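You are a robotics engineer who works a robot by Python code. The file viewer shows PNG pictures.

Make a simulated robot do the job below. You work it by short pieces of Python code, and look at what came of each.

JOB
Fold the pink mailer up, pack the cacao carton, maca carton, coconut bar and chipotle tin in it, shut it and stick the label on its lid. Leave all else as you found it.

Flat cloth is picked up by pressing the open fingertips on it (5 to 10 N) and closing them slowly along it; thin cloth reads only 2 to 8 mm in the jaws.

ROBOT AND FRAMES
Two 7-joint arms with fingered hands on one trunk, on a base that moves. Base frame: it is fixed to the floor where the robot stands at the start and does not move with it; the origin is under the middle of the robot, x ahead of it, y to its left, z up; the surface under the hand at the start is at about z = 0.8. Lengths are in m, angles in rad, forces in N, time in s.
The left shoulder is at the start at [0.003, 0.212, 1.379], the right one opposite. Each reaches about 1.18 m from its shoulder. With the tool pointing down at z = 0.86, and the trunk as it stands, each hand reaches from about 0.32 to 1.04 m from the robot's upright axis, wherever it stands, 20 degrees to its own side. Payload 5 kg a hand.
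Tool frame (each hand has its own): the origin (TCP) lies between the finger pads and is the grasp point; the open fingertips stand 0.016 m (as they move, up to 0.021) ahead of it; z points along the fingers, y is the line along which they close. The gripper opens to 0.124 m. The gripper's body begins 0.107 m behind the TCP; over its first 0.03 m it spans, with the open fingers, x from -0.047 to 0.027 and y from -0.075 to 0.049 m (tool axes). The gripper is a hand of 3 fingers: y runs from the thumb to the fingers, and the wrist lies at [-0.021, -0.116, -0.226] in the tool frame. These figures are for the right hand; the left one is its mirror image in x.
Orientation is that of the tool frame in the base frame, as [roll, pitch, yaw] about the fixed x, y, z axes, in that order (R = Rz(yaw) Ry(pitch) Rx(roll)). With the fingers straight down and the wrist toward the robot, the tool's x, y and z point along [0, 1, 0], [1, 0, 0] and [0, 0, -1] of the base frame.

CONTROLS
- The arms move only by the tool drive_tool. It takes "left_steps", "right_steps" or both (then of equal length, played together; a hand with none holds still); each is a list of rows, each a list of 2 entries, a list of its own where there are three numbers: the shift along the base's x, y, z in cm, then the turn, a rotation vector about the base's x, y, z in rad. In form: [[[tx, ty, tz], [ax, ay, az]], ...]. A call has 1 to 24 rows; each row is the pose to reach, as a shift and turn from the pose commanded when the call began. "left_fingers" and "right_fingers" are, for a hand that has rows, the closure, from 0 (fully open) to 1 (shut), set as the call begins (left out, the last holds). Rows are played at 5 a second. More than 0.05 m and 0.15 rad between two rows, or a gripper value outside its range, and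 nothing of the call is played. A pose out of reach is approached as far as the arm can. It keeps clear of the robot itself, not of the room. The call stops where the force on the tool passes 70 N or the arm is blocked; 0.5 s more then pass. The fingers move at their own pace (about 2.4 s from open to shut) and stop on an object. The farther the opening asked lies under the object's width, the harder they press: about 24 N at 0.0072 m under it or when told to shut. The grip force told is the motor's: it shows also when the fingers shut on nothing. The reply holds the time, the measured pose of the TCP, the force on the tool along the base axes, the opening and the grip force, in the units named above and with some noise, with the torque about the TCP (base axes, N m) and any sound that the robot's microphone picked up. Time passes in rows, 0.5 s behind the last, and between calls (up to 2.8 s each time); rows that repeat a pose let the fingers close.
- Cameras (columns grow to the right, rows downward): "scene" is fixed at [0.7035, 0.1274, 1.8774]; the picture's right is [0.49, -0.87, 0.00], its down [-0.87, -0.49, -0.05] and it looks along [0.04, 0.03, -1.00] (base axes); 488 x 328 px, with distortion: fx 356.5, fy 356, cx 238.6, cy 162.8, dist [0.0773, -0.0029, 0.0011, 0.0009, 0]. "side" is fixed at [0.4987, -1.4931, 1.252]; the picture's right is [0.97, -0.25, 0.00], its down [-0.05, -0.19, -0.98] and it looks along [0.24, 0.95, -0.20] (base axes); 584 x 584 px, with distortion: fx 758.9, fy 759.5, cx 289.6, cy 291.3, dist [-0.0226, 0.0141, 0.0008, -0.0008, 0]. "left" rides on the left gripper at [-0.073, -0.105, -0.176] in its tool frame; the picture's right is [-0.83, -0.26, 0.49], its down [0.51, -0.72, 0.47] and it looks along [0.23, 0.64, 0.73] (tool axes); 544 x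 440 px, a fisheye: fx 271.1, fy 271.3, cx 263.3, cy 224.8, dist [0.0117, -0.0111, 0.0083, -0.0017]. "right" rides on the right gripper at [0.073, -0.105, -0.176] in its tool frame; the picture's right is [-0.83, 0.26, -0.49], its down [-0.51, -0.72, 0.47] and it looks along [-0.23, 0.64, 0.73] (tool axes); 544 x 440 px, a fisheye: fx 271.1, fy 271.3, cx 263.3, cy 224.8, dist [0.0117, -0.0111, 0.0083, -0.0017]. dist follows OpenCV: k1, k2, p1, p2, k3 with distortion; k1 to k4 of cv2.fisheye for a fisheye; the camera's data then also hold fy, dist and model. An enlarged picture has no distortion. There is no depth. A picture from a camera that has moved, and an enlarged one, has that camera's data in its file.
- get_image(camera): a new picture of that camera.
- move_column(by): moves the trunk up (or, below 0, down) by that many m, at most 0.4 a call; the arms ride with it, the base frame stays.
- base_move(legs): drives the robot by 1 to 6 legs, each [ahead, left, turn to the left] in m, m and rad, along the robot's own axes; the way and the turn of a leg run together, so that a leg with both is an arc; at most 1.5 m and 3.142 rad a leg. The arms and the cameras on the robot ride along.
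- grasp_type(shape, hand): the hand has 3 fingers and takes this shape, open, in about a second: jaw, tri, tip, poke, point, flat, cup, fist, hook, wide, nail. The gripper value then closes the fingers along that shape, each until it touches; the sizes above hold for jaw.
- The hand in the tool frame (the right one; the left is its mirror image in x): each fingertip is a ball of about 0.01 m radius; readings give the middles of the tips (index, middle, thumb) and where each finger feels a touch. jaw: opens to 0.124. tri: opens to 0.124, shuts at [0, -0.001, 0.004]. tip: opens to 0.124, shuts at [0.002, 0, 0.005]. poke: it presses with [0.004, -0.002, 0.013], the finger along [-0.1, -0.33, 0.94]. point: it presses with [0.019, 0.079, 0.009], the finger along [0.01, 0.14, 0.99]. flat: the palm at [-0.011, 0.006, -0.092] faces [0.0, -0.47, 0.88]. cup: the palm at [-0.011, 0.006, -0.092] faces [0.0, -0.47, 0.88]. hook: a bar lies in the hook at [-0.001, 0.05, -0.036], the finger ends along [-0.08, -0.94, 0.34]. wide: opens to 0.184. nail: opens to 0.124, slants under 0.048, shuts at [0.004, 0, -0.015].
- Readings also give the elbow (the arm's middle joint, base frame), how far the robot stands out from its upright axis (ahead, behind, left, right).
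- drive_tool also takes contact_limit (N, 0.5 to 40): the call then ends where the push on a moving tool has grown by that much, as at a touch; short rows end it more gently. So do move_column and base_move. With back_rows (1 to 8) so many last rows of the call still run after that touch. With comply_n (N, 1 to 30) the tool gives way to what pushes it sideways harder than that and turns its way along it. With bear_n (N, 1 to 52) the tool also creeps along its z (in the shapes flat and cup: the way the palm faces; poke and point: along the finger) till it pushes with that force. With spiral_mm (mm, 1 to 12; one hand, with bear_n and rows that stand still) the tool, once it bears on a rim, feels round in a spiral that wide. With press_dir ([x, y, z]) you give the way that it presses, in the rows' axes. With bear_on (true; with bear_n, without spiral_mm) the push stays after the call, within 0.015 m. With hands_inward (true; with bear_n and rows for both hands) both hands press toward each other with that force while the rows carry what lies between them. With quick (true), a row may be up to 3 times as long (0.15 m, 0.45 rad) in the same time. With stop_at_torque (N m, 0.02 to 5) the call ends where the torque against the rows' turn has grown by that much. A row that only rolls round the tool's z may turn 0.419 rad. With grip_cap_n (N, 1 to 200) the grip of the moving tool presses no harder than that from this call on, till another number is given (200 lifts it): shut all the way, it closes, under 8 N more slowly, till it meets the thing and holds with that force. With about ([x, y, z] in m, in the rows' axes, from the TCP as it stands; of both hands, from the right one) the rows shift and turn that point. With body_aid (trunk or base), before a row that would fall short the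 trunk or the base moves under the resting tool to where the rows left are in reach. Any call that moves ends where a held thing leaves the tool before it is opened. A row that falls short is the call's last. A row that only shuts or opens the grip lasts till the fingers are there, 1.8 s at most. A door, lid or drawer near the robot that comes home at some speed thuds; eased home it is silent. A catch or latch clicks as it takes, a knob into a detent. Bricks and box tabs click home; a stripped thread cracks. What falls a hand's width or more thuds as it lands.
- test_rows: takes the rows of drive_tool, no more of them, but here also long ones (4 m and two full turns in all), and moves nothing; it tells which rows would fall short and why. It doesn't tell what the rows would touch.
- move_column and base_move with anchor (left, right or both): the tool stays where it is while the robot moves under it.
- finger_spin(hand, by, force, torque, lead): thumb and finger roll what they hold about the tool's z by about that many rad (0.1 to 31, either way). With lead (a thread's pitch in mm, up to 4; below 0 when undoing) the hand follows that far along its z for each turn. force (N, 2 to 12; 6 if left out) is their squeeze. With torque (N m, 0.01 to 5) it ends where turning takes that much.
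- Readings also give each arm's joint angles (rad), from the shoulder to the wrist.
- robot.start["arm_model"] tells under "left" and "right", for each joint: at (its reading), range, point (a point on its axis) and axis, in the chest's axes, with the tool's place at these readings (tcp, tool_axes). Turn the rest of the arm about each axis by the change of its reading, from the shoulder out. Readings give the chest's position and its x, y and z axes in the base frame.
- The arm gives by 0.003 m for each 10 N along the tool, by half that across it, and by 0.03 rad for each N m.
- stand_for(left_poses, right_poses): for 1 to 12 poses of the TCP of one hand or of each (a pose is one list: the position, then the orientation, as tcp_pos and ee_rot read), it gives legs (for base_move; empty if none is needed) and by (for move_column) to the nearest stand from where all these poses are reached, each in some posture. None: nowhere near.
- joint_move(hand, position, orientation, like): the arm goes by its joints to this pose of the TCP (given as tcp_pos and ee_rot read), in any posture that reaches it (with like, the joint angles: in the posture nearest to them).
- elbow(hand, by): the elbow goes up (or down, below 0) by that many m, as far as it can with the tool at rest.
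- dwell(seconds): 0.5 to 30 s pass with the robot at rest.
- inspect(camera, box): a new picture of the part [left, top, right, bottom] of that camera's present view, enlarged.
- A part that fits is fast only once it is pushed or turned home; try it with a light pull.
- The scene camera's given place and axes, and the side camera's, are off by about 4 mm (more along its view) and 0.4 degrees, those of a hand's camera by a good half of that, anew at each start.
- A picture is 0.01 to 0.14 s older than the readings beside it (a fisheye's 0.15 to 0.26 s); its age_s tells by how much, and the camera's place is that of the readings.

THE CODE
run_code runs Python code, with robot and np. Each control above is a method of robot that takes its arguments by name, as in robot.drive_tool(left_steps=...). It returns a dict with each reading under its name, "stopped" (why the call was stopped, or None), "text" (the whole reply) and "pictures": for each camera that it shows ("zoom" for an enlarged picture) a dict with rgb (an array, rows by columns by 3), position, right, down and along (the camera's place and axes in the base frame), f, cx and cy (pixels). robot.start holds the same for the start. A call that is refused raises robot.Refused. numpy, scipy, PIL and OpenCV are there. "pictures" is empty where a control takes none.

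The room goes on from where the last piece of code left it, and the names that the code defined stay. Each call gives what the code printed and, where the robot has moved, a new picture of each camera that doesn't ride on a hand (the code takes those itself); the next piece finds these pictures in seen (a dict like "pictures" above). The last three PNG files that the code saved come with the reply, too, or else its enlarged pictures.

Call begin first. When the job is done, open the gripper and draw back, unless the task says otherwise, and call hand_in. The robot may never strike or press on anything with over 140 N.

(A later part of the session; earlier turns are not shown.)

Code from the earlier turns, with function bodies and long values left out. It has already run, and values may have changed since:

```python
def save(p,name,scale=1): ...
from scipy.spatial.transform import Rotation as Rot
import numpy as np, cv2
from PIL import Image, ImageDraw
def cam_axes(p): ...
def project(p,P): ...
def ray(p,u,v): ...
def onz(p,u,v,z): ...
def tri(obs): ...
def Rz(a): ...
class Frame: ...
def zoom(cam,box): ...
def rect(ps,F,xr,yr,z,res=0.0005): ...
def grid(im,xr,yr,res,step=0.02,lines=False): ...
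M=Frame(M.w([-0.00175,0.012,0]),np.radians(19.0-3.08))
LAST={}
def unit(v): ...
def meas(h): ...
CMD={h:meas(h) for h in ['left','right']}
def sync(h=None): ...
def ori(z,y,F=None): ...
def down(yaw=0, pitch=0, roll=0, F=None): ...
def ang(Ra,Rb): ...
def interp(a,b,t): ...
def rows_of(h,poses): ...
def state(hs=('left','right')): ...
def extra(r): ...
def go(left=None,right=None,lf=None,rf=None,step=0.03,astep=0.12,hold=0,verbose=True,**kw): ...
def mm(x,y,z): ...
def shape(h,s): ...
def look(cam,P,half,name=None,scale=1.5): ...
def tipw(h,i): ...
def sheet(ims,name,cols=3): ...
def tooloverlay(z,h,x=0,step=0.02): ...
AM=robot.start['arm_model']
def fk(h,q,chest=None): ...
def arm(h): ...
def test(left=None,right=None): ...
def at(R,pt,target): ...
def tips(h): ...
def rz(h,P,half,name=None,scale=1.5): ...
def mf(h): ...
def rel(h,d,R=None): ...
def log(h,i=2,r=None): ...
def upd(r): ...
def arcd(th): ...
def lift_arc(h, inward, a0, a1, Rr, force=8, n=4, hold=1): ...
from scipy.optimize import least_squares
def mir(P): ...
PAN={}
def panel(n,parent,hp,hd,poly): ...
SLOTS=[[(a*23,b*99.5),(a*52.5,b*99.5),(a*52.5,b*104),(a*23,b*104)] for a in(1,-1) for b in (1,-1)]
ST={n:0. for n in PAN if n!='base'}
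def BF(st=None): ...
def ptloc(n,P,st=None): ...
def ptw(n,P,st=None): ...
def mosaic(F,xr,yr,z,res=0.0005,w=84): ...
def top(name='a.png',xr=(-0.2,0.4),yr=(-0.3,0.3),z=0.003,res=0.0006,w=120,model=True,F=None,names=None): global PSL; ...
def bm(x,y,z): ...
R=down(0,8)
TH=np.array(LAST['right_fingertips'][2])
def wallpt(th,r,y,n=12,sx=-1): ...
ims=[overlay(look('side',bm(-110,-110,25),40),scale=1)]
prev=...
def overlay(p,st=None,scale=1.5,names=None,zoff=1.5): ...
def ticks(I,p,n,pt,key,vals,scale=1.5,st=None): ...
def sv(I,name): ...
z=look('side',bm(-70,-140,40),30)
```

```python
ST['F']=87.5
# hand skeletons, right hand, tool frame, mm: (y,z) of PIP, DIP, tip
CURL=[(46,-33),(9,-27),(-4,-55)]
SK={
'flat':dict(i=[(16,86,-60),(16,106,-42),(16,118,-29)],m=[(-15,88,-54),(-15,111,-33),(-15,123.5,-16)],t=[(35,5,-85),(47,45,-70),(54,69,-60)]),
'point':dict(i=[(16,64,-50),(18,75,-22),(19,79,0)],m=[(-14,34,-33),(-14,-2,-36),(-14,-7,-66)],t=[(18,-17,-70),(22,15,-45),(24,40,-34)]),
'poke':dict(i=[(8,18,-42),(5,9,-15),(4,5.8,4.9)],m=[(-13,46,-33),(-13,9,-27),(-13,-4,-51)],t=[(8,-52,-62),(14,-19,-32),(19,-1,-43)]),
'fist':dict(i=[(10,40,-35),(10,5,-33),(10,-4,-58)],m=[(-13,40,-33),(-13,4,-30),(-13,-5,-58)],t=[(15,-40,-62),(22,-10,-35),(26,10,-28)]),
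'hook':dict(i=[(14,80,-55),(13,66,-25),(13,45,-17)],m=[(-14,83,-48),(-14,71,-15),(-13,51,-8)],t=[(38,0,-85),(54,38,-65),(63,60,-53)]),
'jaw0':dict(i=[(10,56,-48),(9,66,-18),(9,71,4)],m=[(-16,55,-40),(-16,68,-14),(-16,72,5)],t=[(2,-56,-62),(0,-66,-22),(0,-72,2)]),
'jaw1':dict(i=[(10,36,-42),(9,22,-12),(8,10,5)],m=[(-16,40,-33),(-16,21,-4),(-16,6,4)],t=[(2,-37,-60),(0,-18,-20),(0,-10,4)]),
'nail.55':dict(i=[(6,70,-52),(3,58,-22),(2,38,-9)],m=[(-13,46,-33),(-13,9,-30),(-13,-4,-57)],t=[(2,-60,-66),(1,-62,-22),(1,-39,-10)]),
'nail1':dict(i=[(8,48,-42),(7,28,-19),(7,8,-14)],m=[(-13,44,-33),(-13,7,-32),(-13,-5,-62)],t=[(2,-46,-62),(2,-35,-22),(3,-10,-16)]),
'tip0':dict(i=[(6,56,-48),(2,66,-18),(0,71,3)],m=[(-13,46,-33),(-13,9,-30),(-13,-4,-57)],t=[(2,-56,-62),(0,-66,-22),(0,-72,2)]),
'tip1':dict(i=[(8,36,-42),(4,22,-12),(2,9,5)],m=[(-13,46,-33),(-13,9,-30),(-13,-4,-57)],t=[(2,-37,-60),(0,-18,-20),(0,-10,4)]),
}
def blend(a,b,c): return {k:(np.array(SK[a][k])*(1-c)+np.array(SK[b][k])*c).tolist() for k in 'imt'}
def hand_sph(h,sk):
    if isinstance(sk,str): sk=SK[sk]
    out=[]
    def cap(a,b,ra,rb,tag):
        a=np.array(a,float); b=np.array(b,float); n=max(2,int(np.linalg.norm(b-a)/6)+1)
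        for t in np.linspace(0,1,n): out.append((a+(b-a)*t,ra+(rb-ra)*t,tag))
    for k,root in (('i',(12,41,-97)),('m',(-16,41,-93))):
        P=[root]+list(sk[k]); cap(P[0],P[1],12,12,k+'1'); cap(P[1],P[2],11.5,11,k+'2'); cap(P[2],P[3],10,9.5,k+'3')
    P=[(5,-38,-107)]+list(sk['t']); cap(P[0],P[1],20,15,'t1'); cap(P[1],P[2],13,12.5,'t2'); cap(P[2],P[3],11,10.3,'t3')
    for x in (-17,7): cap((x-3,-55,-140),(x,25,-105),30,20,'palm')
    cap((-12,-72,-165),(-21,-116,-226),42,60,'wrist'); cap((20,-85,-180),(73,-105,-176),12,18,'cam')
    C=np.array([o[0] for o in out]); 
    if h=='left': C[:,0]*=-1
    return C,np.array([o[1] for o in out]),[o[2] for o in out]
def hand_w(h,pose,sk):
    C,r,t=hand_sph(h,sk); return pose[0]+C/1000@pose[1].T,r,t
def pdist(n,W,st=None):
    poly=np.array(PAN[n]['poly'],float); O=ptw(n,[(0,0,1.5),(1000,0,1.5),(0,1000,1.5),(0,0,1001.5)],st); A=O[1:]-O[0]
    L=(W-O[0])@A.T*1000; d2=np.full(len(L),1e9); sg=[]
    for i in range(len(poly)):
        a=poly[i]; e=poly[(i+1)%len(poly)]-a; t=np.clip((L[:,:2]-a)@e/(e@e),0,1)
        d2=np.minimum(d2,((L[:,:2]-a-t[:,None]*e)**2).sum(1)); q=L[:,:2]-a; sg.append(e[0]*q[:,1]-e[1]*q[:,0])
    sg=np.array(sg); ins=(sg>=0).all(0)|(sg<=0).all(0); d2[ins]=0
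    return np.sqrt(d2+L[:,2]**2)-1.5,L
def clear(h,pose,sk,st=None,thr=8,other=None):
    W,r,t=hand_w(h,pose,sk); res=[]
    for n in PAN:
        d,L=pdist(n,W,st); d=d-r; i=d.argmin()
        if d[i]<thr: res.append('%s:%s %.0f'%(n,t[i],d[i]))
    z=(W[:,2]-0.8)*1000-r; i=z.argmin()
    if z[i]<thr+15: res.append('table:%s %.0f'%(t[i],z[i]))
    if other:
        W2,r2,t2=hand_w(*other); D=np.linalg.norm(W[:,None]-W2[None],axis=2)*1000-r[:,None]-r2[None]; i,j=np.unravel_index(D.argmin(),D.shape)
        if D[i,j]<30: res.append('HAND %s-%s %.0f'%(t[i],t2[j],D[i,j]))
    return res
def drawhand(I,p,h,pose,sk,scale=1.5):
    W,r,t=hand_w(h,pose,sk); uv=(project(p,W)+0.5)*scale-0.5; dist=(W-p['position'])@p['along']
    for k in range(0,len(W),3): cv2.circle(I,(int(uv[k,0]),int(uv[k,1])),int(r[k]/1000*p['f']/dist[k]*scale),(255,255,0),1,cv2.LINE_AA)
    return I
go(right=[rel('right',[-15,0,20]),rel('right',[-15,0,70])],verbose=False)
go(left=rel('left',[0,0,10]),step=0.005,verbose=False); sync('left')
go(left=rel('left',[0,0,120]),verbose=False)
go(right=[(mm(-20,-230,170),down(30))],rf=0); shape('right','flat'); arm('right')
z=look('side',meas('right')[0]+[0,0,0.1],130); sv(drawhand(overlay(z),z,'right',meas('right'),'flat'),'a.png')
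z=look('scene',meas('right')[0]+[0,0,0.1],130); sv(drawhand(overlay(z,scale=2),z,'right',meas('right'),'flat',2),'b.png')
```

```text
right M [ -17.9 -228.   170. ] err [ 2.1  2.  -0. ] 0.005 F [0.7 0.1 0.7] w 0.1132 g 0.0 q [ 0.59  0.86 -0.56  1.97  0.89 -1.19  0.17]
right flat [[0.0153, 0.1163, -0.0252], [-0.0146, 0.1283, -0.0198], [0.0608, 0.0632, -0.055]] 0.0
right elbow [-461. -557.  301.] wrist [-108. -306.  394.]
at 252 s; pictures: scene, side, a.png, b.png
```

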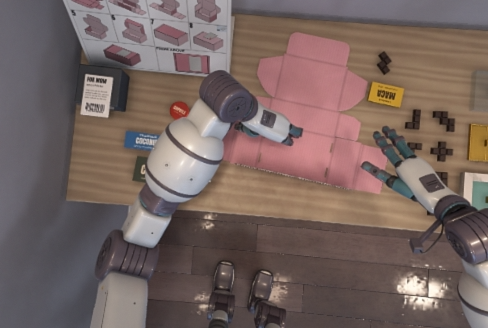

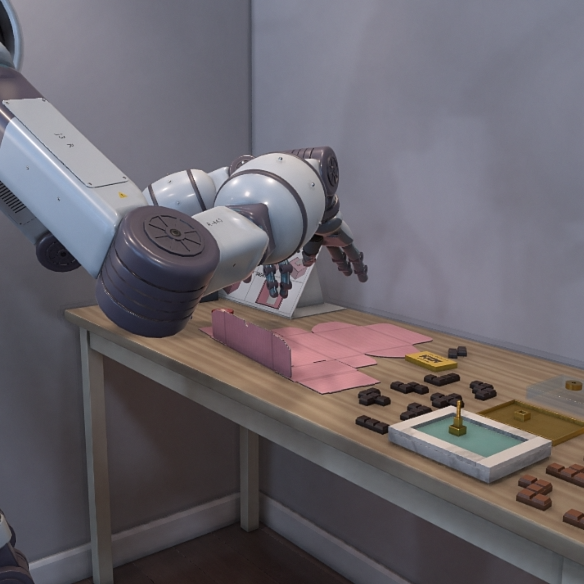

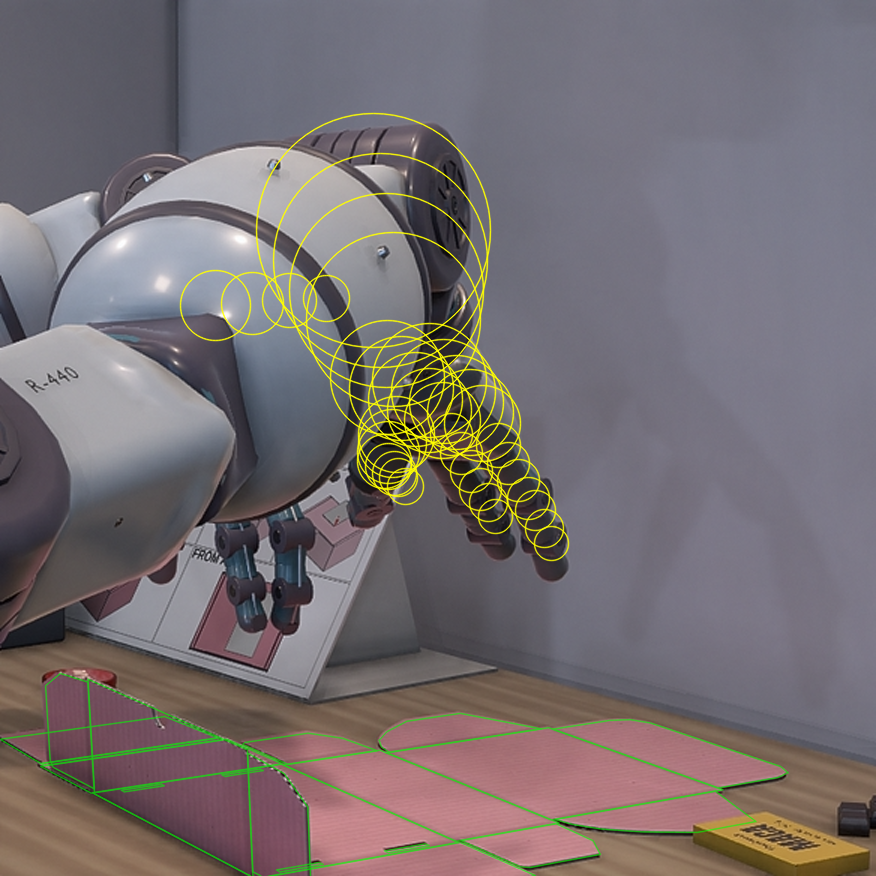

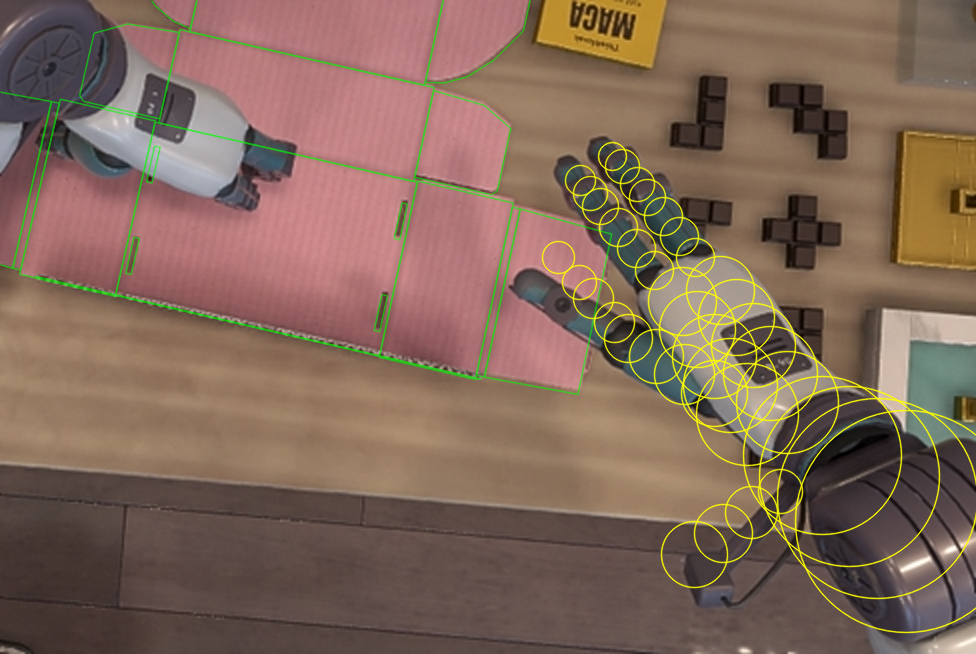

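```python
def frame2(a,b): a=unit(a); b=unit(np.array(b,float)-a*(a@np.array(b,float))); return np.stack([a,b,np.cross(a,b)],1)
def ori2(ft,nt,f,n,F=None): return (F or M).R@frame2(f,n)@frame2(ft,nt).T
FT=(0,0.755,0.656); NT=(0,-0.656,0.755)
def dirv(head,slant): a=np.radians(head); s=np.radians(slant); return np.array([np.cos(a)*np.cos(s),np.sin(a)*np.cos(s),-np.sin(s)])
def ik(h,pose,q0,chest=None,w_el=0.0):
    lo,hi=np.array(AM[h]['range']).T
    def f(q):
        p,R,pts,_=fk(h,q,chest)
        return np.r_[(p-pose[0])*10,Rot.from_matrix(R@pose[1].T).as_rotvec(),(q-q0)*0.003,w_el*(1.4-pts[3][2])]
    s=least_squares(f,np.clip(q0,lo+0.051,hi-0.051),bounds=(lo+0.05,hi-0.05)); p,R,pts,_=fk(h,s.x,chest)
    return s.x,np.linalg.norm(p-pose[0])*1000,ang(R,pose[1]),M.l(pts[3])*1000,M.l(pts[5])*1000
CH=(np.array(LAST['chest position']),np.array(LAST['chest axes']).T)
MT=np.array([-0.015,0.1235,-0.016])
for fw in [0,0.08,0.14]:
    ch=(CH[0]+M.wv([fw,0,0]),CH[1]); q=np.array(LAST['right_joint angles'])
    print('fw',fw)
    for th,hd in [(22,72),(45,75),(70,80),(95,85)]:
        t=np.radians(th); n=[-np.sin(t),0,np.cos(t)]; e=np.array([np.cos(t),0,np.sin(t)])
        f=np.array([0,np.sin(np.radians(hd)),0])+e*np.cos(np.radians(hd))-0.15*np.array(n)
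        Rr=ori2(FT,NT,f,n); P=at(Rr,MT,bm(*(np.array([71.5,-50,0])+e*240-np.array(n)*18)))
        for q0 in [q]:
            q,ep,er,el,wr=ik('right',P,q0,ch); print(th,q.round(2),round(ep,1),round(er,3),el.round(),wr.round())
```

```text
fw 0
22 [ 1.07  0.16 -0.24  0.16  2.09 -1.33  0.76] 7.8 0.197 [-231. -275.  333.] [ 145. -337.  107.]
45 [ 1.1   0.18 -0.22  0.16  2.08 -1.64  0.38] 1.3 0.033 [-224. -282.  346.] [ 157. -352.  132.]
70 [ 0.78  0.27 -0.18  0.88  2.08 -1.62  0.3 ] 0.0 0.0 [-326. -329.  234.] [ 113. -359.  178.]
95 [ 0.56  0.33 -0.12  1.27  2.02 -1.61  0.03] 0.0 0.0 [-410. -359.  183.] [  32. -364.  203.]
fw 0.08
22 [ 0.89  0.14  0.09  0.44  1.81 -1.54  0.84] 0.0 0.0 [-202. -276.  263.] [ 194. -346.   77.]
45 [ 0.71  0.14  0.11  0.87  1.85 -1.62  0.71] 0.0 0.0 [-264. -276.  204.] [ 166. -352.  128.]
70 [ 0.56  0.15  0.12  1.22  1.86 -1.71  0.48] 0.0 0.0 [-323. -283.  166.] [ 113. -359.  178.]
95 [ 0.38  0.16  0.15  1.52  1.83 -1.77  0.17] 0.0 0.0 [-399. -290.  132.] [  32. -364.  203.]
fw 0.14
22 [ 0.64  0.2  -0.04  0.87  1.96 -1.43  1.  ] 0.0 0.0 [-232. -298.  188.] [ 194. -346.   77.]
45 [ 0.54  0.21  0.    1.13  1.99 -1.52  0.78] 0.0 0.0 [-273. -306.  165.] [ 166. -352.  128.]
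70 [ 0.41  0.23  0.04  1.42  1.98 -1.61  0.51] 0.0 0.0 [-327. -319.  143.] [ 113. -359.  178.]
95 [ 0.24  0.25  0.09  1.68  1.93 -1.67  0.18] 0.0 0.0 [-402. -329.  123.] [  32. -364.  203.]
at 252 s; pictures: none, as the robot has not moved
```

```python
IX=np.array([0.0016,0.038,-0.009])
def fa_pts(h,q):
    p,R,pts,_=fk(h,q); e,w=pts[3],pts[5]; u=unit(w-e); L=np.linalg.norm(w-e)
    return np.array([e,e+u*0.1,e+u*(L-0.2),e+u*(L-0.15),e+u*(L-0.1),w]),np.array([70,55,75,80,75,60.])
for lh,lp in [(-60,(215,62)),(-80,(200,65)),(-45,(215,65)),(-90,(190,65))]:
    LP=(bm(lp[0],lp[1],18),down(lh)); ql=ik('left',LP,np.array(LAST['left_joint angles']))
    print('left',lh,lp,ql[0].round(2),round(ql[1],1),ql[3].round(),ql[4].round(),clear('left',LP,'jaw1'))
    for hd in [0,15]:
      for a in [0,80]:
        t=np.radians(a); Rr=down(hd,-5); P=at(Rr,IX,bm(288.5+70*np.cos(t)+10*np.sin(t),-45,12+62*np.sin(t))); s=dict(ST,tuck=a)
        qr=ik('right',P,np.array(LAST['right_joint angles']))
        print('   ',hd,a,qr[0].round(2),round(qr[1],1),qr[3].round(),qr[4].round(),clear('right',P,'nail.55',s,other=('left',LP,'jaw1')))
```

```text
left -60 (215, 62) [ 0.99  0.1  -0.43  0.72  0.91 -1.13 -0.98] 0.0 [-253.  248.  294.] [181. 173. 243.] ['lid:i3 1', 'table:i3 4']
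    0 0 [ 1.25 -0.09 -0.77  0.16  0.48 -0.63  0.35] 4.8 [-198. -135.  399.] [208. -70. 234.] ['lid:t3 6', 'tuck:i3 -0', 'table:i3 3', 'HAND cam-palm 27']
    0 80 [ 1.1   0.11 -0.8   0.79  0.43 -1.07  0.51] 0.0 [-226. -235.  332.] [183. -67. 302.] ['tuck:i3 -1']
    15 0 [ 1.25 -0.06 -0.72  0.16  0.7  -0.6  -0.1 ] 6.0 [-196. -151.  398.] [ 212. -101.  233.] ['lid:t3 6', 'tuck:i3 -0', 'table:i3 3']
    15 80 [ 1.11  0.14 -0.78  0.76  0.62 -1.    0.15] 0.0 [-224. -247.  338.] [ 193. -101.  302.] ['tuck:i3 -2']
left -80 (200, 65) [ 1.09  0.06 -0.44  0.5   1.04 -1.27 -1.39] 0.0 [-224.  233.  336.] [206. 183. 243.] ['lid:i3 1', 'table:i3 4']
    0 0 [ 1.25 -0.09 -0.77  0.16  0.48 -0.63  0.35] 4.8 [-198. -135.  399.] [208. -70. 234.] ['lid:t3 6', 'tuck:i3 -0', 'table:i3 3', 'HAND cam-palm 30']
    0 80 [ 1.1   0.11 -0.8   0.79  0.43 -1.07  0.51] 0.0 [-226. -235.  332.] [183. -67. 302.] ['tuck:i3 -1']
    15 0 [ 1.25 -0.06 -0.72  0.16  0.7  -0.6  -0.1 ] 6.0 [-196. -151.  398.] [ 212. -101.  233.] ['lid:t3 6', 'tuck:i3 -0', 'table:i3 3']
    15 80 [ 1.11  0.14 -0.78  0.76  0.62 -1.    0.15] 0.0 [-224. -247.  338.] [ 193. -101.  302.] ['tuck:i3 -2']
left -45 (215, 65) [ 0.9   0.11 -0.4   0.89  0.72 -1.06 -0.64] 0.0 [-279.  254.  261.] [154. 162. 243.] ['lid:i3 1', 'table:i3 4']
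    0 0 [ 1.25 -0.09 -0.77  0.16  0.48 -0.63  0.35] 4.8 [-198. -135.  399.] [208. -70. 234.] ['lid:t3 6', 'tuck:i3 -0', 'table:i3 3', 'HAND cam-palm 28']
    0 80 [ 1.1   0.11 -0.8   0.79  0.43 -1.07  0.51] 0.0 [-226. -235.  332.] [183. -67. 302.] ['tuck:i3 -1']
    15 0 [ 1.25 -0.06 -0.72  0.16  0.7  -0.6  -0.1 ] 6.0 [-196. -151.  398.] [ 212. -101.  233.] ['lid:t3 6', 'tuck:i3 -0', 'table:i3 3']
    15 80 [ 1.11  0.14 -0.78  0.76  0.62 -1.    0.15] 0.0 [-224. -247.  338.] [ 193. -101.  302.] ['tuck:i3 -2']
left -90 (190, 65) [ 1.17  0.03 -0.45  0.34  1.07 -1.33 -1.61] 0.0 [-207.  216.  367.] [217. 181. 243.] ['lid:i3 1', 'table:i3 4']
    0 0 [ 1.25 -0.09 -0.77  0.16  0.48 -0.63  0.35] 4.8 [-198. -135.  399.] [208. -70. 234.] ['lid:t3 6', 'tuck:i3 -0', 'table:i3 3']
    0 80 [ 1.1   0.11 -0.8   0.79  0.43 -1.07  0.51] 0.0 [-226. -235.  332.] [183. -67. 302.] ['tuck:i3 -1']
    15 0 [ 1.25 -0.06 -0.72  0.16  0.7  -0.6  -0.1 ] 6.0 [-196. -151.  398.] [ 212. -101.  233.] ['lid:t3 6', 'tuck:i3 -0', 'table:i3 3']
    15 80 [ 1.11  0.14 -0.78  0.76  0.62 -1.    0.15] 0.0 [-224. -247.  338.] [ 193. -101.  302.] ['tuck:i3 -2']
at 252 s; pictures: none, as the robot has not moved
```

```python
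r=upd(robot.base_move(legs=[[0.11,0,0]])); extra(r); sync(); state(); print(r['robot x, y, heading'])
shape('right','nail'); go(right=(None,None),rf=0.55,hold=6,verbose=False); IX=np.array(LAST['right_fingertips'][0]); print(LAST['right_fingertips'])
go(left=[(bm(205,65,120),down(-70))],lf=1,hold=4); arm('left')
go(left=[(bm(205,65,32),down(-70))],hold=2); arm('left')
r=go(left=(bm(205,65,10),down(-70)),step=0.003,contact_limit=3); tips('left')
r=go(left=(None,None),hold=10,bear_n=22,bear_on=True); tips('left')
R=down(10,-5)
go(right=[at(R,IX,bm(300,-120,150)),at(R,IX,bm(376,-35,80)),at(R,IX,bm(376,-35,25))]); arm('right')
look('side',tipw('right',0),45,'b.png')
```

```text
left M [136.4 107.7 129.7] err [0. 0. 0.] 0.000 F [ 0.4 -0.8  0.5] w 0.1193 g 0.1 q [ 0.73  0.33 -0.42  1.51  1.09 -1.67 -1.03]
right M [  91.9 -227.8  170. ] err [0. 0. 0.] 0.000 F [ 0.1 -0.5  0. ] w 0.0 g 0.1 q [ 0.59  0.86 -0.56  1.97  0.89 -1.19  0.17]
[0.3421, -0.1179, 0.283]
right nail [[0.0015, 0.0684, 0.004], [-0.013, -0.004, -0.0556], [0.0127, -0.0622, 0.005]] 0.1166
[[0.0019, 0.037, -0.0077], [-0.0132, -0.0044, -0.0562], [0.0018, -0.0389, -0.0093]]
  > left_mean force: [-0.12, 0.03, 0.16]
  > right_mean force: [0.05, -0.04, 0.08]
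left M [212.1  66.7 123.8] err [1.7 1.4 3.8] 0.006 F [-0.8  0.1 -0.2] w 0.0755 g 0.1 q [ 0.78  0.23 -0.4   1.37  0.93 -1.48 -0.82]
left elbow [-215.  314.  229.] wrist [192. 184. 347.]
  > left_mean force: [0.48, -0.31, -0.47]
  > right_mean force: [0.19, -0.21, 0.29]
left M [210.3  66.5  36.5] err [-0.2  1.2  4.5] 0.006 F [-0.3 -0.  -0.3] w 0.0471 g 0.0 q [ 0.73  0.21 -0.41  1.25  0.92 -1.35 -0.92]
left elbow [-231.  305.  213.] wrist [192. 183. 261.]
  > stopped in row 8 (left hand): the force on the tool changed by as much as was asked; the commanded pose now lies on the row's line, as far along as the tool got
left M [212.1  66.2  21. ] err [0. 0. 0.] 0.000 F [0.2 0.7 0.9] w 0.0291 g 3.3 q [ 0.74  0.23 -0.46  1.22  0.96 -1.3  -0.93]
left tips M [[226.3, 3.0, 15.2], [228.4, 66.7, 15.5], [209.7, 74.6, 18.4]]
  > left_mean force: [-2.03, 2.39, 18.97]
  > left_still pressing with: 22
  > left_touch: [[-0.0136, 0.0296, 0.0168], -, [-0.0045, -0.0123, 0.0164]]
  > right_mean force: [-0.02, -0.22, 0.06]
left M [212.2  66.3  18.6] err [0. 0. 0.] 0.000 F [-0.8  1.3 22. ] w 0.0033 g 0.1 q [ 0.74  0.23 -0.46  1.2   0.96 -1.3  -0.94]
left tips M [[213.8, 38.0, 13.6], [229.7, 65.7, 14.0], [209.2, 72.6, 14.2]]
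  > left_still pressing with: 22
  > left_touch: [-, -, [-0.0012, -0.0033, 0.0083]]
right M [344.  -43.   25.3] err [-1.7 -1.4  4.7] 0.008 F [ 0.2  0.6 -0.3] w 0.0556 g 0.0 q [ 0.98  0.17 -0.78  0.92  0.48 -1.02  0.35]
right elbow [-151. -261.  293.] wrist [252. -79. 259.]
at 273 s; pictures: scene, side, b.png
```

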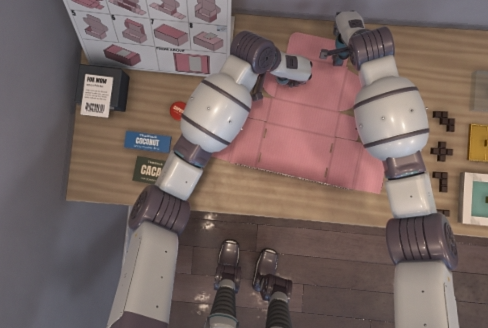

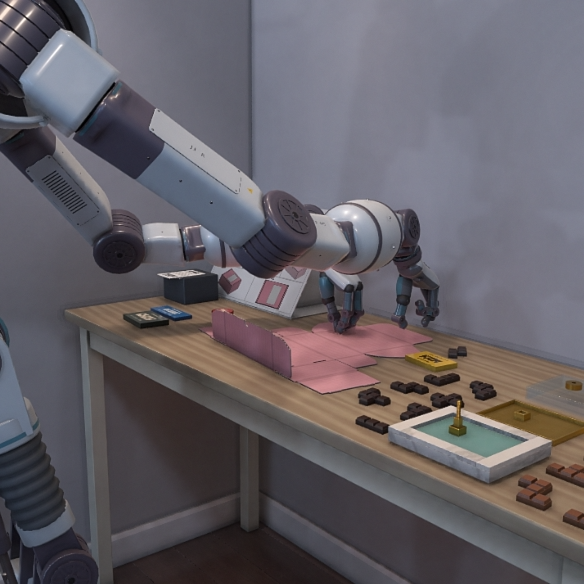

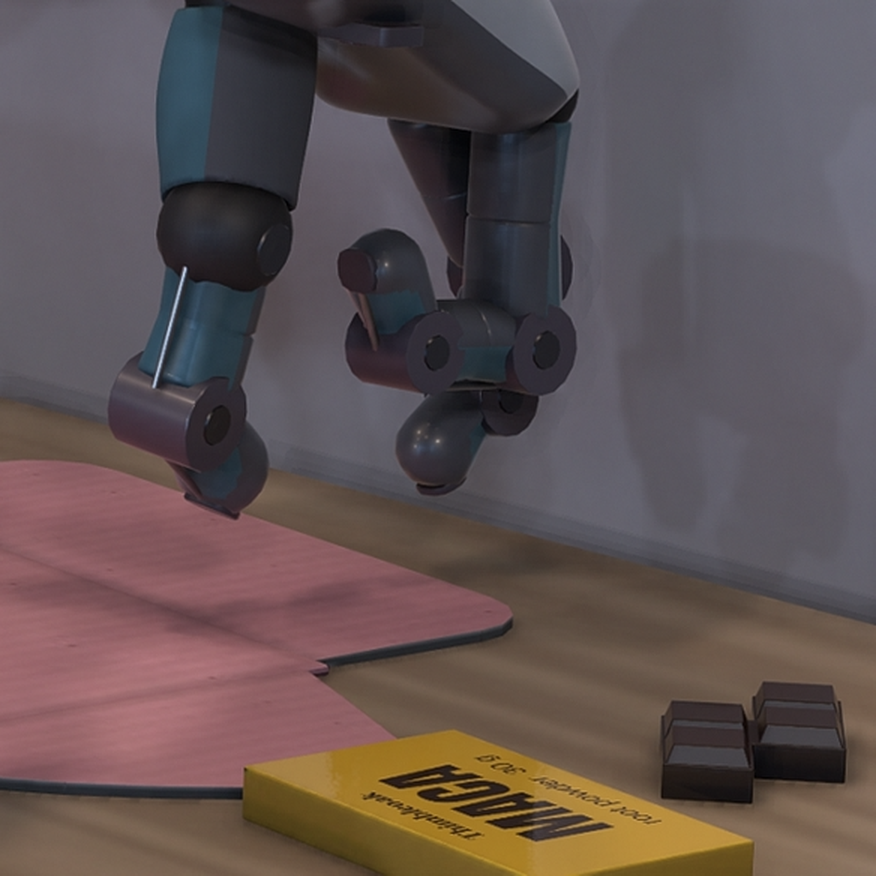

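```python
def resync(h,n=3):
    P=[];Q=[]
    for i in range(n):
        upd(robot.dwell(seconds=0.5)); p,R_=meas(h); P.append(p); Q.append(R_)
    CMD[h]=(np.mean(P,0),Rot.from_matrix(np.array(Q)).mean().as_matrix())
resync('right')
r=go(right=at(R,IX,bm(374,-35,5)),step=0.002,contact_limit=2.5,verbose=False); log('right',0)
go(right=rel('right',[0,0,-0.3]),hold=3,verbose=False); log('right',0)
r=go(right=rel('right',[-20,0,0]),step=0.001,contact_limit=4,verbose=False); log('right',0); tips('right')
look('side',tipw('right',0),22,'b.png')
z=look('side',bm(200,-100,0),90); sv(overlay(z),'a.png')
```

```text
tip [382.5 -33.3  12.4] cmd-meas [0. 0. 0.] F [ 0.7  0.9 -0.7] touch None stopped in row 13 (right hand): the force on the tool changed by as much as was asked; the commanded pose now lies on the row's line, as far along as the tool got
tip [381.6 -31.3  13.6] cmd-meas [ 0.9 -2.  -1.5] F [ 0.2 -0.1 -0.3] touch None 
tip [375.5 -33.   14.1] cmd-meas [0. 0. 0.] F [ 5.8 -0.7 -0.7] touch [[0.0059, 0.0371, 0.0031], None, None] stopped in row 13 (right hand): the force on the tool changed by as much as was asked; the commanded pose now lies on the row's line, as far along as the tool got
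right tips M [[375.5, -33.0, 14.1], [339.3, -54.3, 66.1], [298.7, -46.1, 22.4]]
at 282 s; pictures: scene, side, b.png, a.png
```

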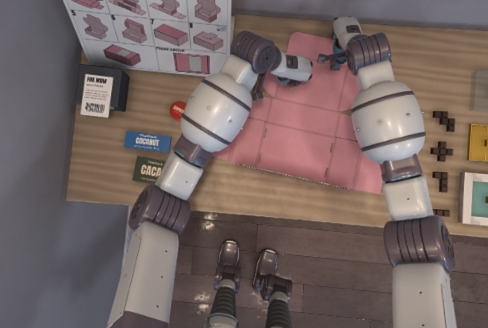

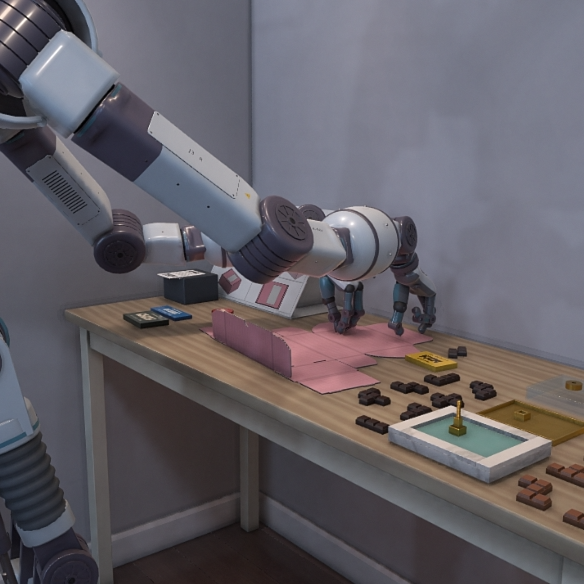

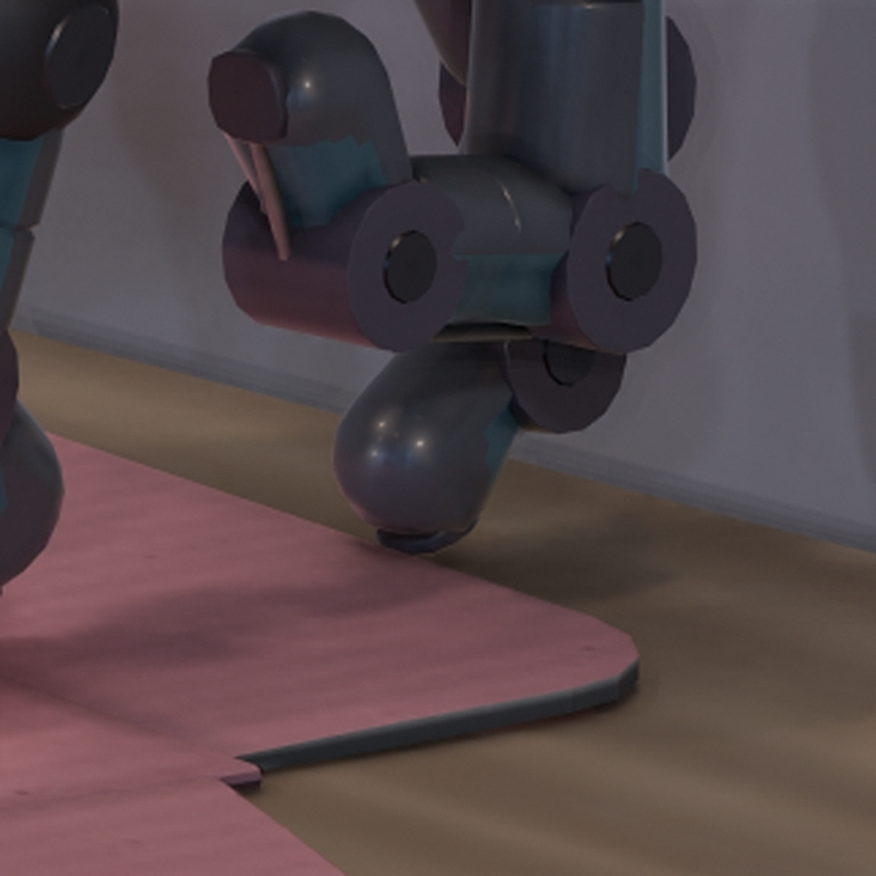

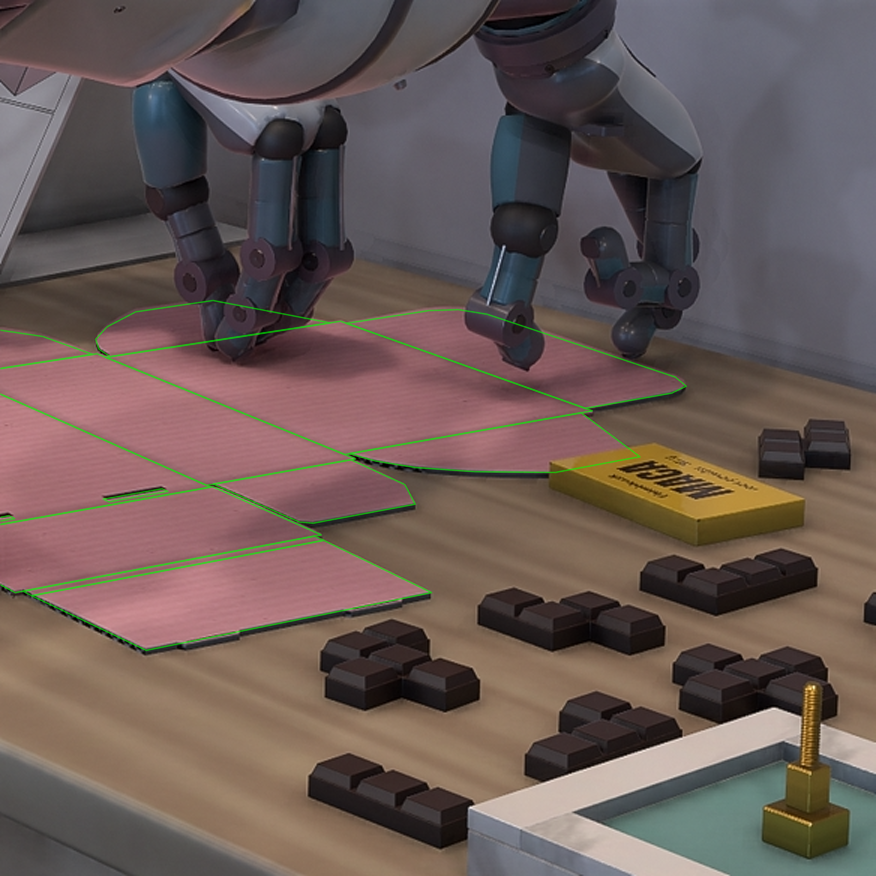

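```python
go(right=rel('right',[0,0,-0.5]),hold=1,verbose=False); log('right',0)
ims=[]; prev=0
for a in [12,26,40]:
    r=lift_arc('right',[-1,0,0],prev,a,72,force=9,n=5,hold=0); prev=a; print(a,end=' '); log('right',0)
    ims.append(look('side',tipw('right',0),30))
    if LAST.get('right_touch') is None: break
sheet(ims,'a.png')
```

```text
tip [376.2 -33.1  16.4] cmd-meas [-1.7 -0.  -2.6] F [ 5.7 -1.   0.3] touch [[0.0065, 0.0362, 0.003], None, None] 
12 tip [367.1 -33.5  32.4] cmd-meas [0. 0. 0.] F [0.4 0.6 0.4] touch None
at 284 s; pictures: scene, side, a.png
```

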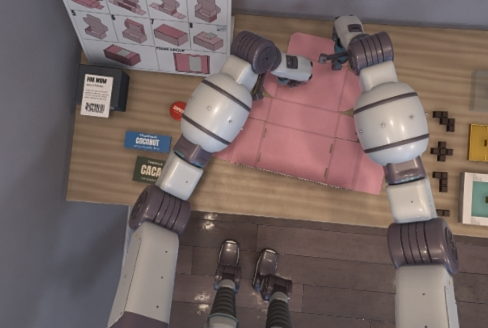

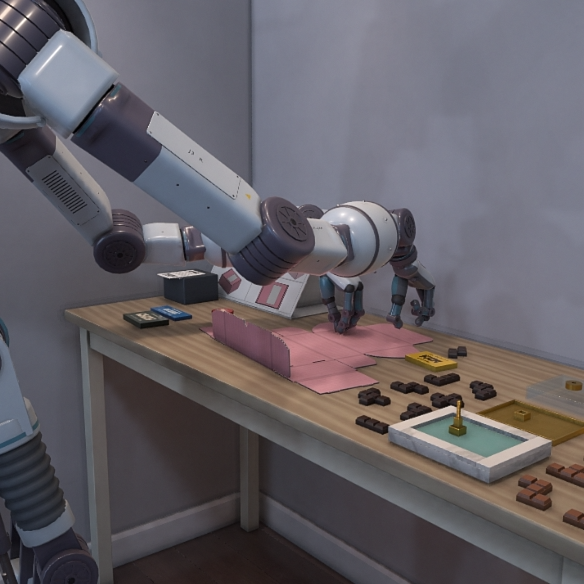

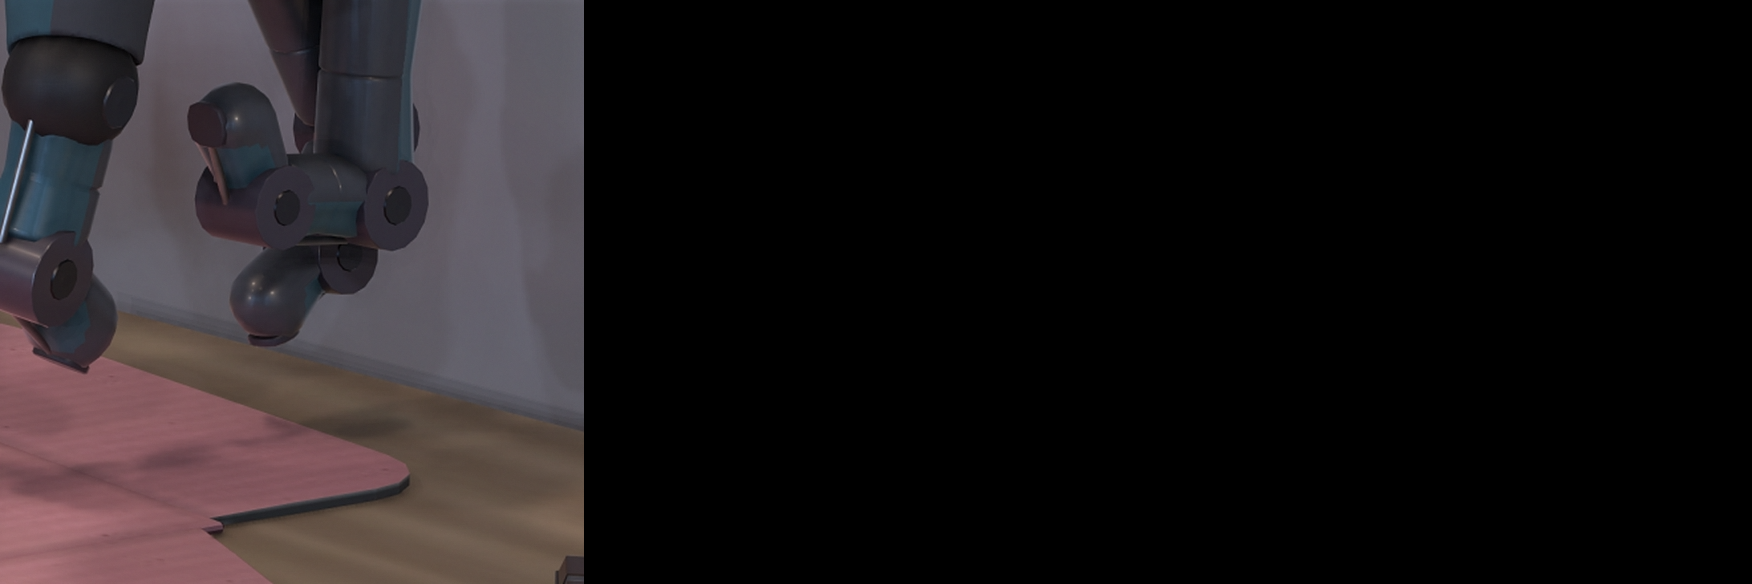

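```python
go(right=[at(R,IX,bm(378,-35,30)),at(R,IX,bm(374,-35,18))],verbose=False)
go(right=(None,None),hold=12,bear_n=3,press_dir=[0,0,-1],verbose=False); log('right',0)
for d in [3,2,2,1,1,1,1,1,1,1,1]:
    go(right=rel('right',[-d,0,0]),hold=2,bear_n=3,press_dir=[0,0,-1],verbose=False); log('right',0)
    if mf('right')[0]>5: break
look('side',tipw('right',0),16,'b.png')
```

```text
tip [380.4 -29.2  10.4] cmd-meas [0. 0. 0.] F [0.6 0.1 1.9] touch [[0.0062, 0.0359, 0.0039], None, None] 
tip [378.8 -31.2  10.5] cmd-meas [0. 0. 0.] F [0.5 0.3 2.7] touch [[0.0062, 0.0361, 0.0031], None, None] 
tip [376.1 -31.1  11.1] cmd-meas [0. 0. 0.] F [ 1.1 -0.1  3.3] touch [[0.006, 0.0362, 0.0023], None, None] 
tip [374.3 -31.1  10.4] cmd-meas [0. 0. 0.] F [1.3 0.5 2.9] touch [[0.0047, 0.035, 0.0018], None, None] 
tip [374.5 -31.   10.4] cmd-meas [0. 0. 0.] F [1.9 0.9 2.9] touch [[0.0035, 0.0352, 0.0015], None, None] 
tip [374.1 -30.9  10.5] cmd-meas [0. 0. 0.] F [3.8 0.1 3.5] touch [[0.0041, 0.0356, 0.0011], None, None] 
tip [373.3 -32.6  11.1] cmd-meas [0. 0. 0.] F [4.9 0.6 2.8] touch [[0.004, 0.0365, 0.001], None, None] 
tip [374.  -33.2  11.4] cmd-meas [0. 0. 0.] F [ 7.3 -0.1  2.6] touch [[0.0042, 0.0373, 0.0023], None, None]
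at 294 s; pictures: scene, side, b.png
```

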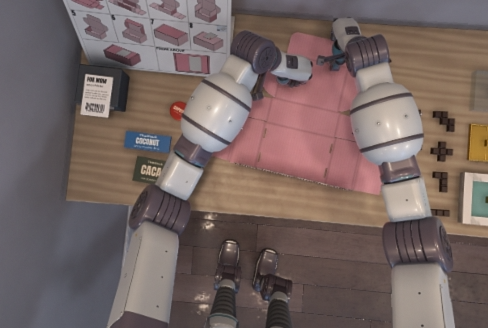

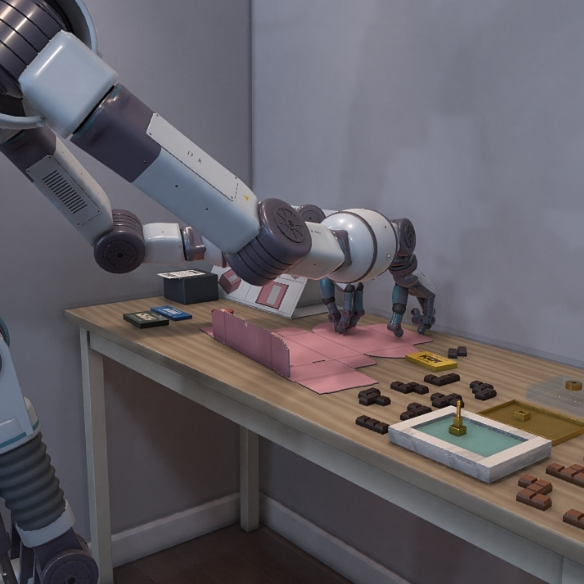

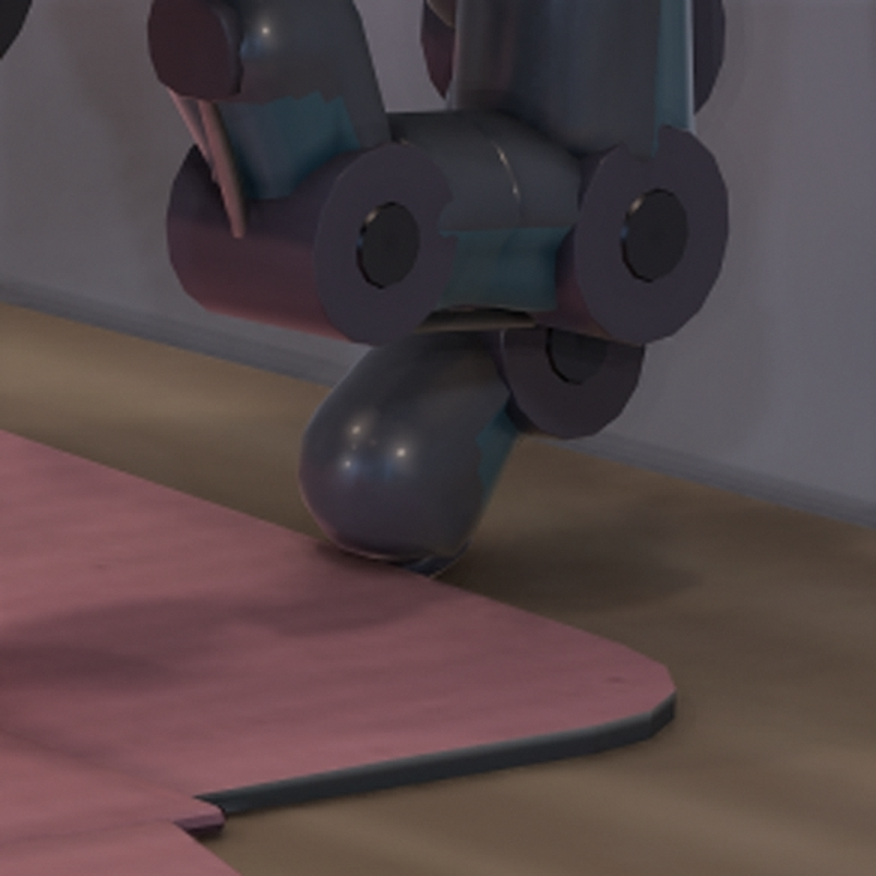

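```python
ims=[]; prev=0
for a in [12,26,40]:
    r=lift_arc('right',[-1,0,0],prev,a,72,force=9,n=5,hold=0); prev=a; print(a,end=' '); log('right',0)
    ims.append(look('side',tipw('right',0),30))
    if LAST.get('right_touch') is None: break
sheet(ims,'a.png')
```

```text
12 tip [371.9 -33.4  23.4] cmd-meas [0. 0. 0.] F [ 9.8 -1.3 -0.5] touch [[0.0059, 0.0355, 0.0026], None, None] 
26 tip [354.4 -31.7  42.7] cmd-meas [0. 0. 0.] F [ 1.1 -0.  -1. ] touch None
at 297 s; pictures: scene, side, a.png
```

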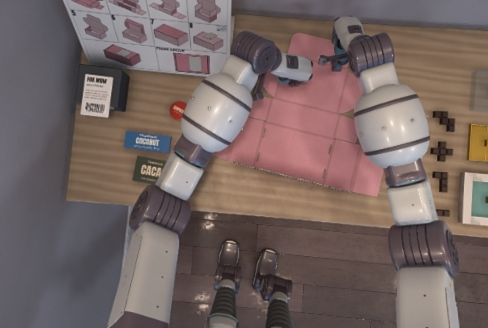

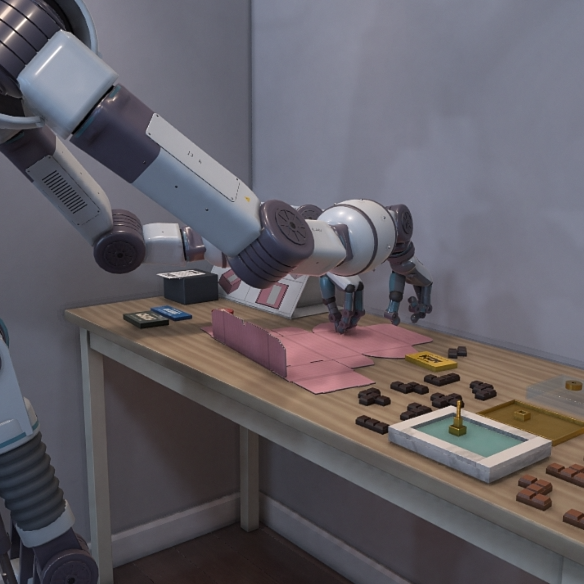

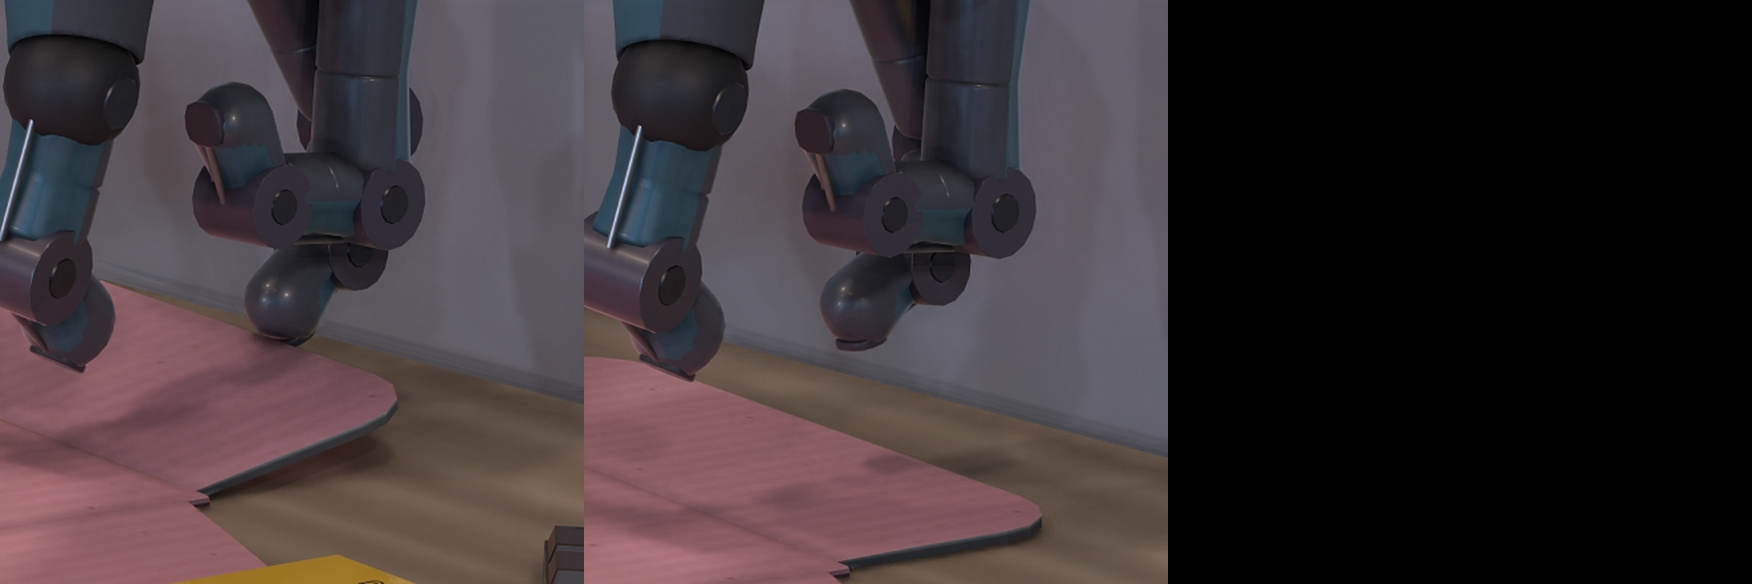

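```python
from scipy.ndimage import map_coordinates
def edge_samples(names,step=6):
    S=[]
    for n in names:
        poly=np.array(PAN[n]['poly'],float); c=poly.mean(0)
        for i in range(len(poly)):
            a=poly[i]; b=poly[(i+1)%len(poly)]; L=np.linalg.norm(b-a)
            if L<12: continue
            e=(b-a)/L; nn=np.array([e[1],-e[0]]); nn*=np.sign(nn@(a-c))
            for t in np.arange(4,L-3,step): S.append((n,a+e*t,nn))
    return S
def autofit(ps,keys,names,rng=(14,5,3),zoff=2.5,verbose=True):
    S=edge_samples(names)
    for Rg in rng:
        obs=[]
        for p in ps:
            im=cv2.GaussianBlur(np.asarray(p['rgb']).astype(np.float32),(0,0),1.0); H,W=im.shape[:2]
            for n in names:
                idx=[s for s in S if s[0]==n]
                if not idx: continue
                P=np.array([s[1] for s in idx]); Nn=np.array([s[2] for s in idx]); ts=np.arange(-Rg-3,Rg+3.01,0.25)
                Q=(P[:,None]+Nn[:,None]*ts[None,:,None]).reshape(-1,2); uv=project(p,ptw(n,np.c_[Q,np.full(len(Q),zoff)])).reshape(len(P),len(ts),2)
                ok=(uv.min((1,2))>2)&(uv[...,0].max(1)<W-3)&(uv[...,1].max(1)<H-3)
                for k in np.where(ok)[0]:
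                    c=np.stack([map_coordinates(im[...,j],[uv[k,:,1],uv[k,:,0]],order=1) for j in range(3)],1); sm=c.sum(1)/3+1
                    pink=((c[:,0]-c[:,1])/sm>0.27)&((c[:,2]-c[:,1])/sm>-0.06); wood=((c[:,1]-c[:,2])/sm>0.1)&((c[:,0]-c[:,1])/sm>0.1)
                    cand=[j for j in range(10,len(ts)-12) if pink[j-10:j].all() and not pink[j] and wood[j+6:j+12].all()]
                    if cand:
                        j=min(cand,key=lambda j:abs(ts[j])); tg=np.array([-Nn[k,1],Nn[k,0]]); a,b=project(p,ptw(n,np.c_[[P[k],P[k]+tg],[zoff,zoff]])); t=unit(b-a)
                        obs.append((p,n,P[k],uv[k,j],np.array([-t[1],t[0]])/np.linalg.norm(b-a)))
        G={}
        for o in obs: G.setdefault((id(o[0]),o[1]),[]).append(o)
        def res(x):
            s=dict(ST); s.update(zip(keys,x)); out=[]
            for g in G.values():
                uv=project(g[0][0],ptw(g[0][1],np.c_[[o[2] for o in g],np.full(len(g),zoff)],s)); out.append(((uv-np.array([o[3] for o in g]))*np.array([o[4] for o in g])).sum(1))
            return np.concatenate(out)
        so=least_squares(res,[ST[k] for k in keys],loss='soft_l1',f_scale=0.7); ST.update(zip(keys,[float(v) for v in so.x]))
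    if verbose: print('fit',{k:round(ST[k],2) for k in keys},'n',len(obs),'med',np.median(np.abs(so.fun)).round(2))
go(right=rel('right',[-20,0,80]),verbose=False)
go(left=rel('left',[0,0,10]),step=0.005,verbose=False); resync('left'); resync('right')
go(left=[rel('left',[0,0,110]),(mm(-60,200,170),down(-20))],right=[(None,None),(mm(60,-260,170),down(30))],lf=0.0); arm('left'); arm('right')
PSL=mosaic(M,(-0.1,0.38),(-0.28,0.28),0.003,w=140)
autofit(PSL,['x','y','yaw'],['tuck','dL','dR','eBL','eBR','IL','IR'])
top(w=140)
```

```text
left M [-62.5 199.7 168. ] err [-2.5 -0.3 -2. ] 0.007 F [0.1 0.4 0.3] w 0.1185 g 0.1 q [ 0.12  0.46 -0.13  2.37  0.49 -1.59  0.13]
right M [  57.6 -260.8  174. ] err [-2.4 -0.8  4. ] 0.004 F [-0.  -0.1  0.6] w 0.0555 g 0.1 q [ 0.48  0.94 -0.47  2.04  0.93 -1.16  0.16]
left elbow [-491.  423.  148.] wrist [-162.  258.  395.]
right elbow [-390. -584.  316.] wrist [ -31. -338.  398.]
fit {'x': 5.55, 'y': 2.49, 'yaw': -0.88} n 349 med 0.26
at 307 s; pictures: scene, side, a.png
```

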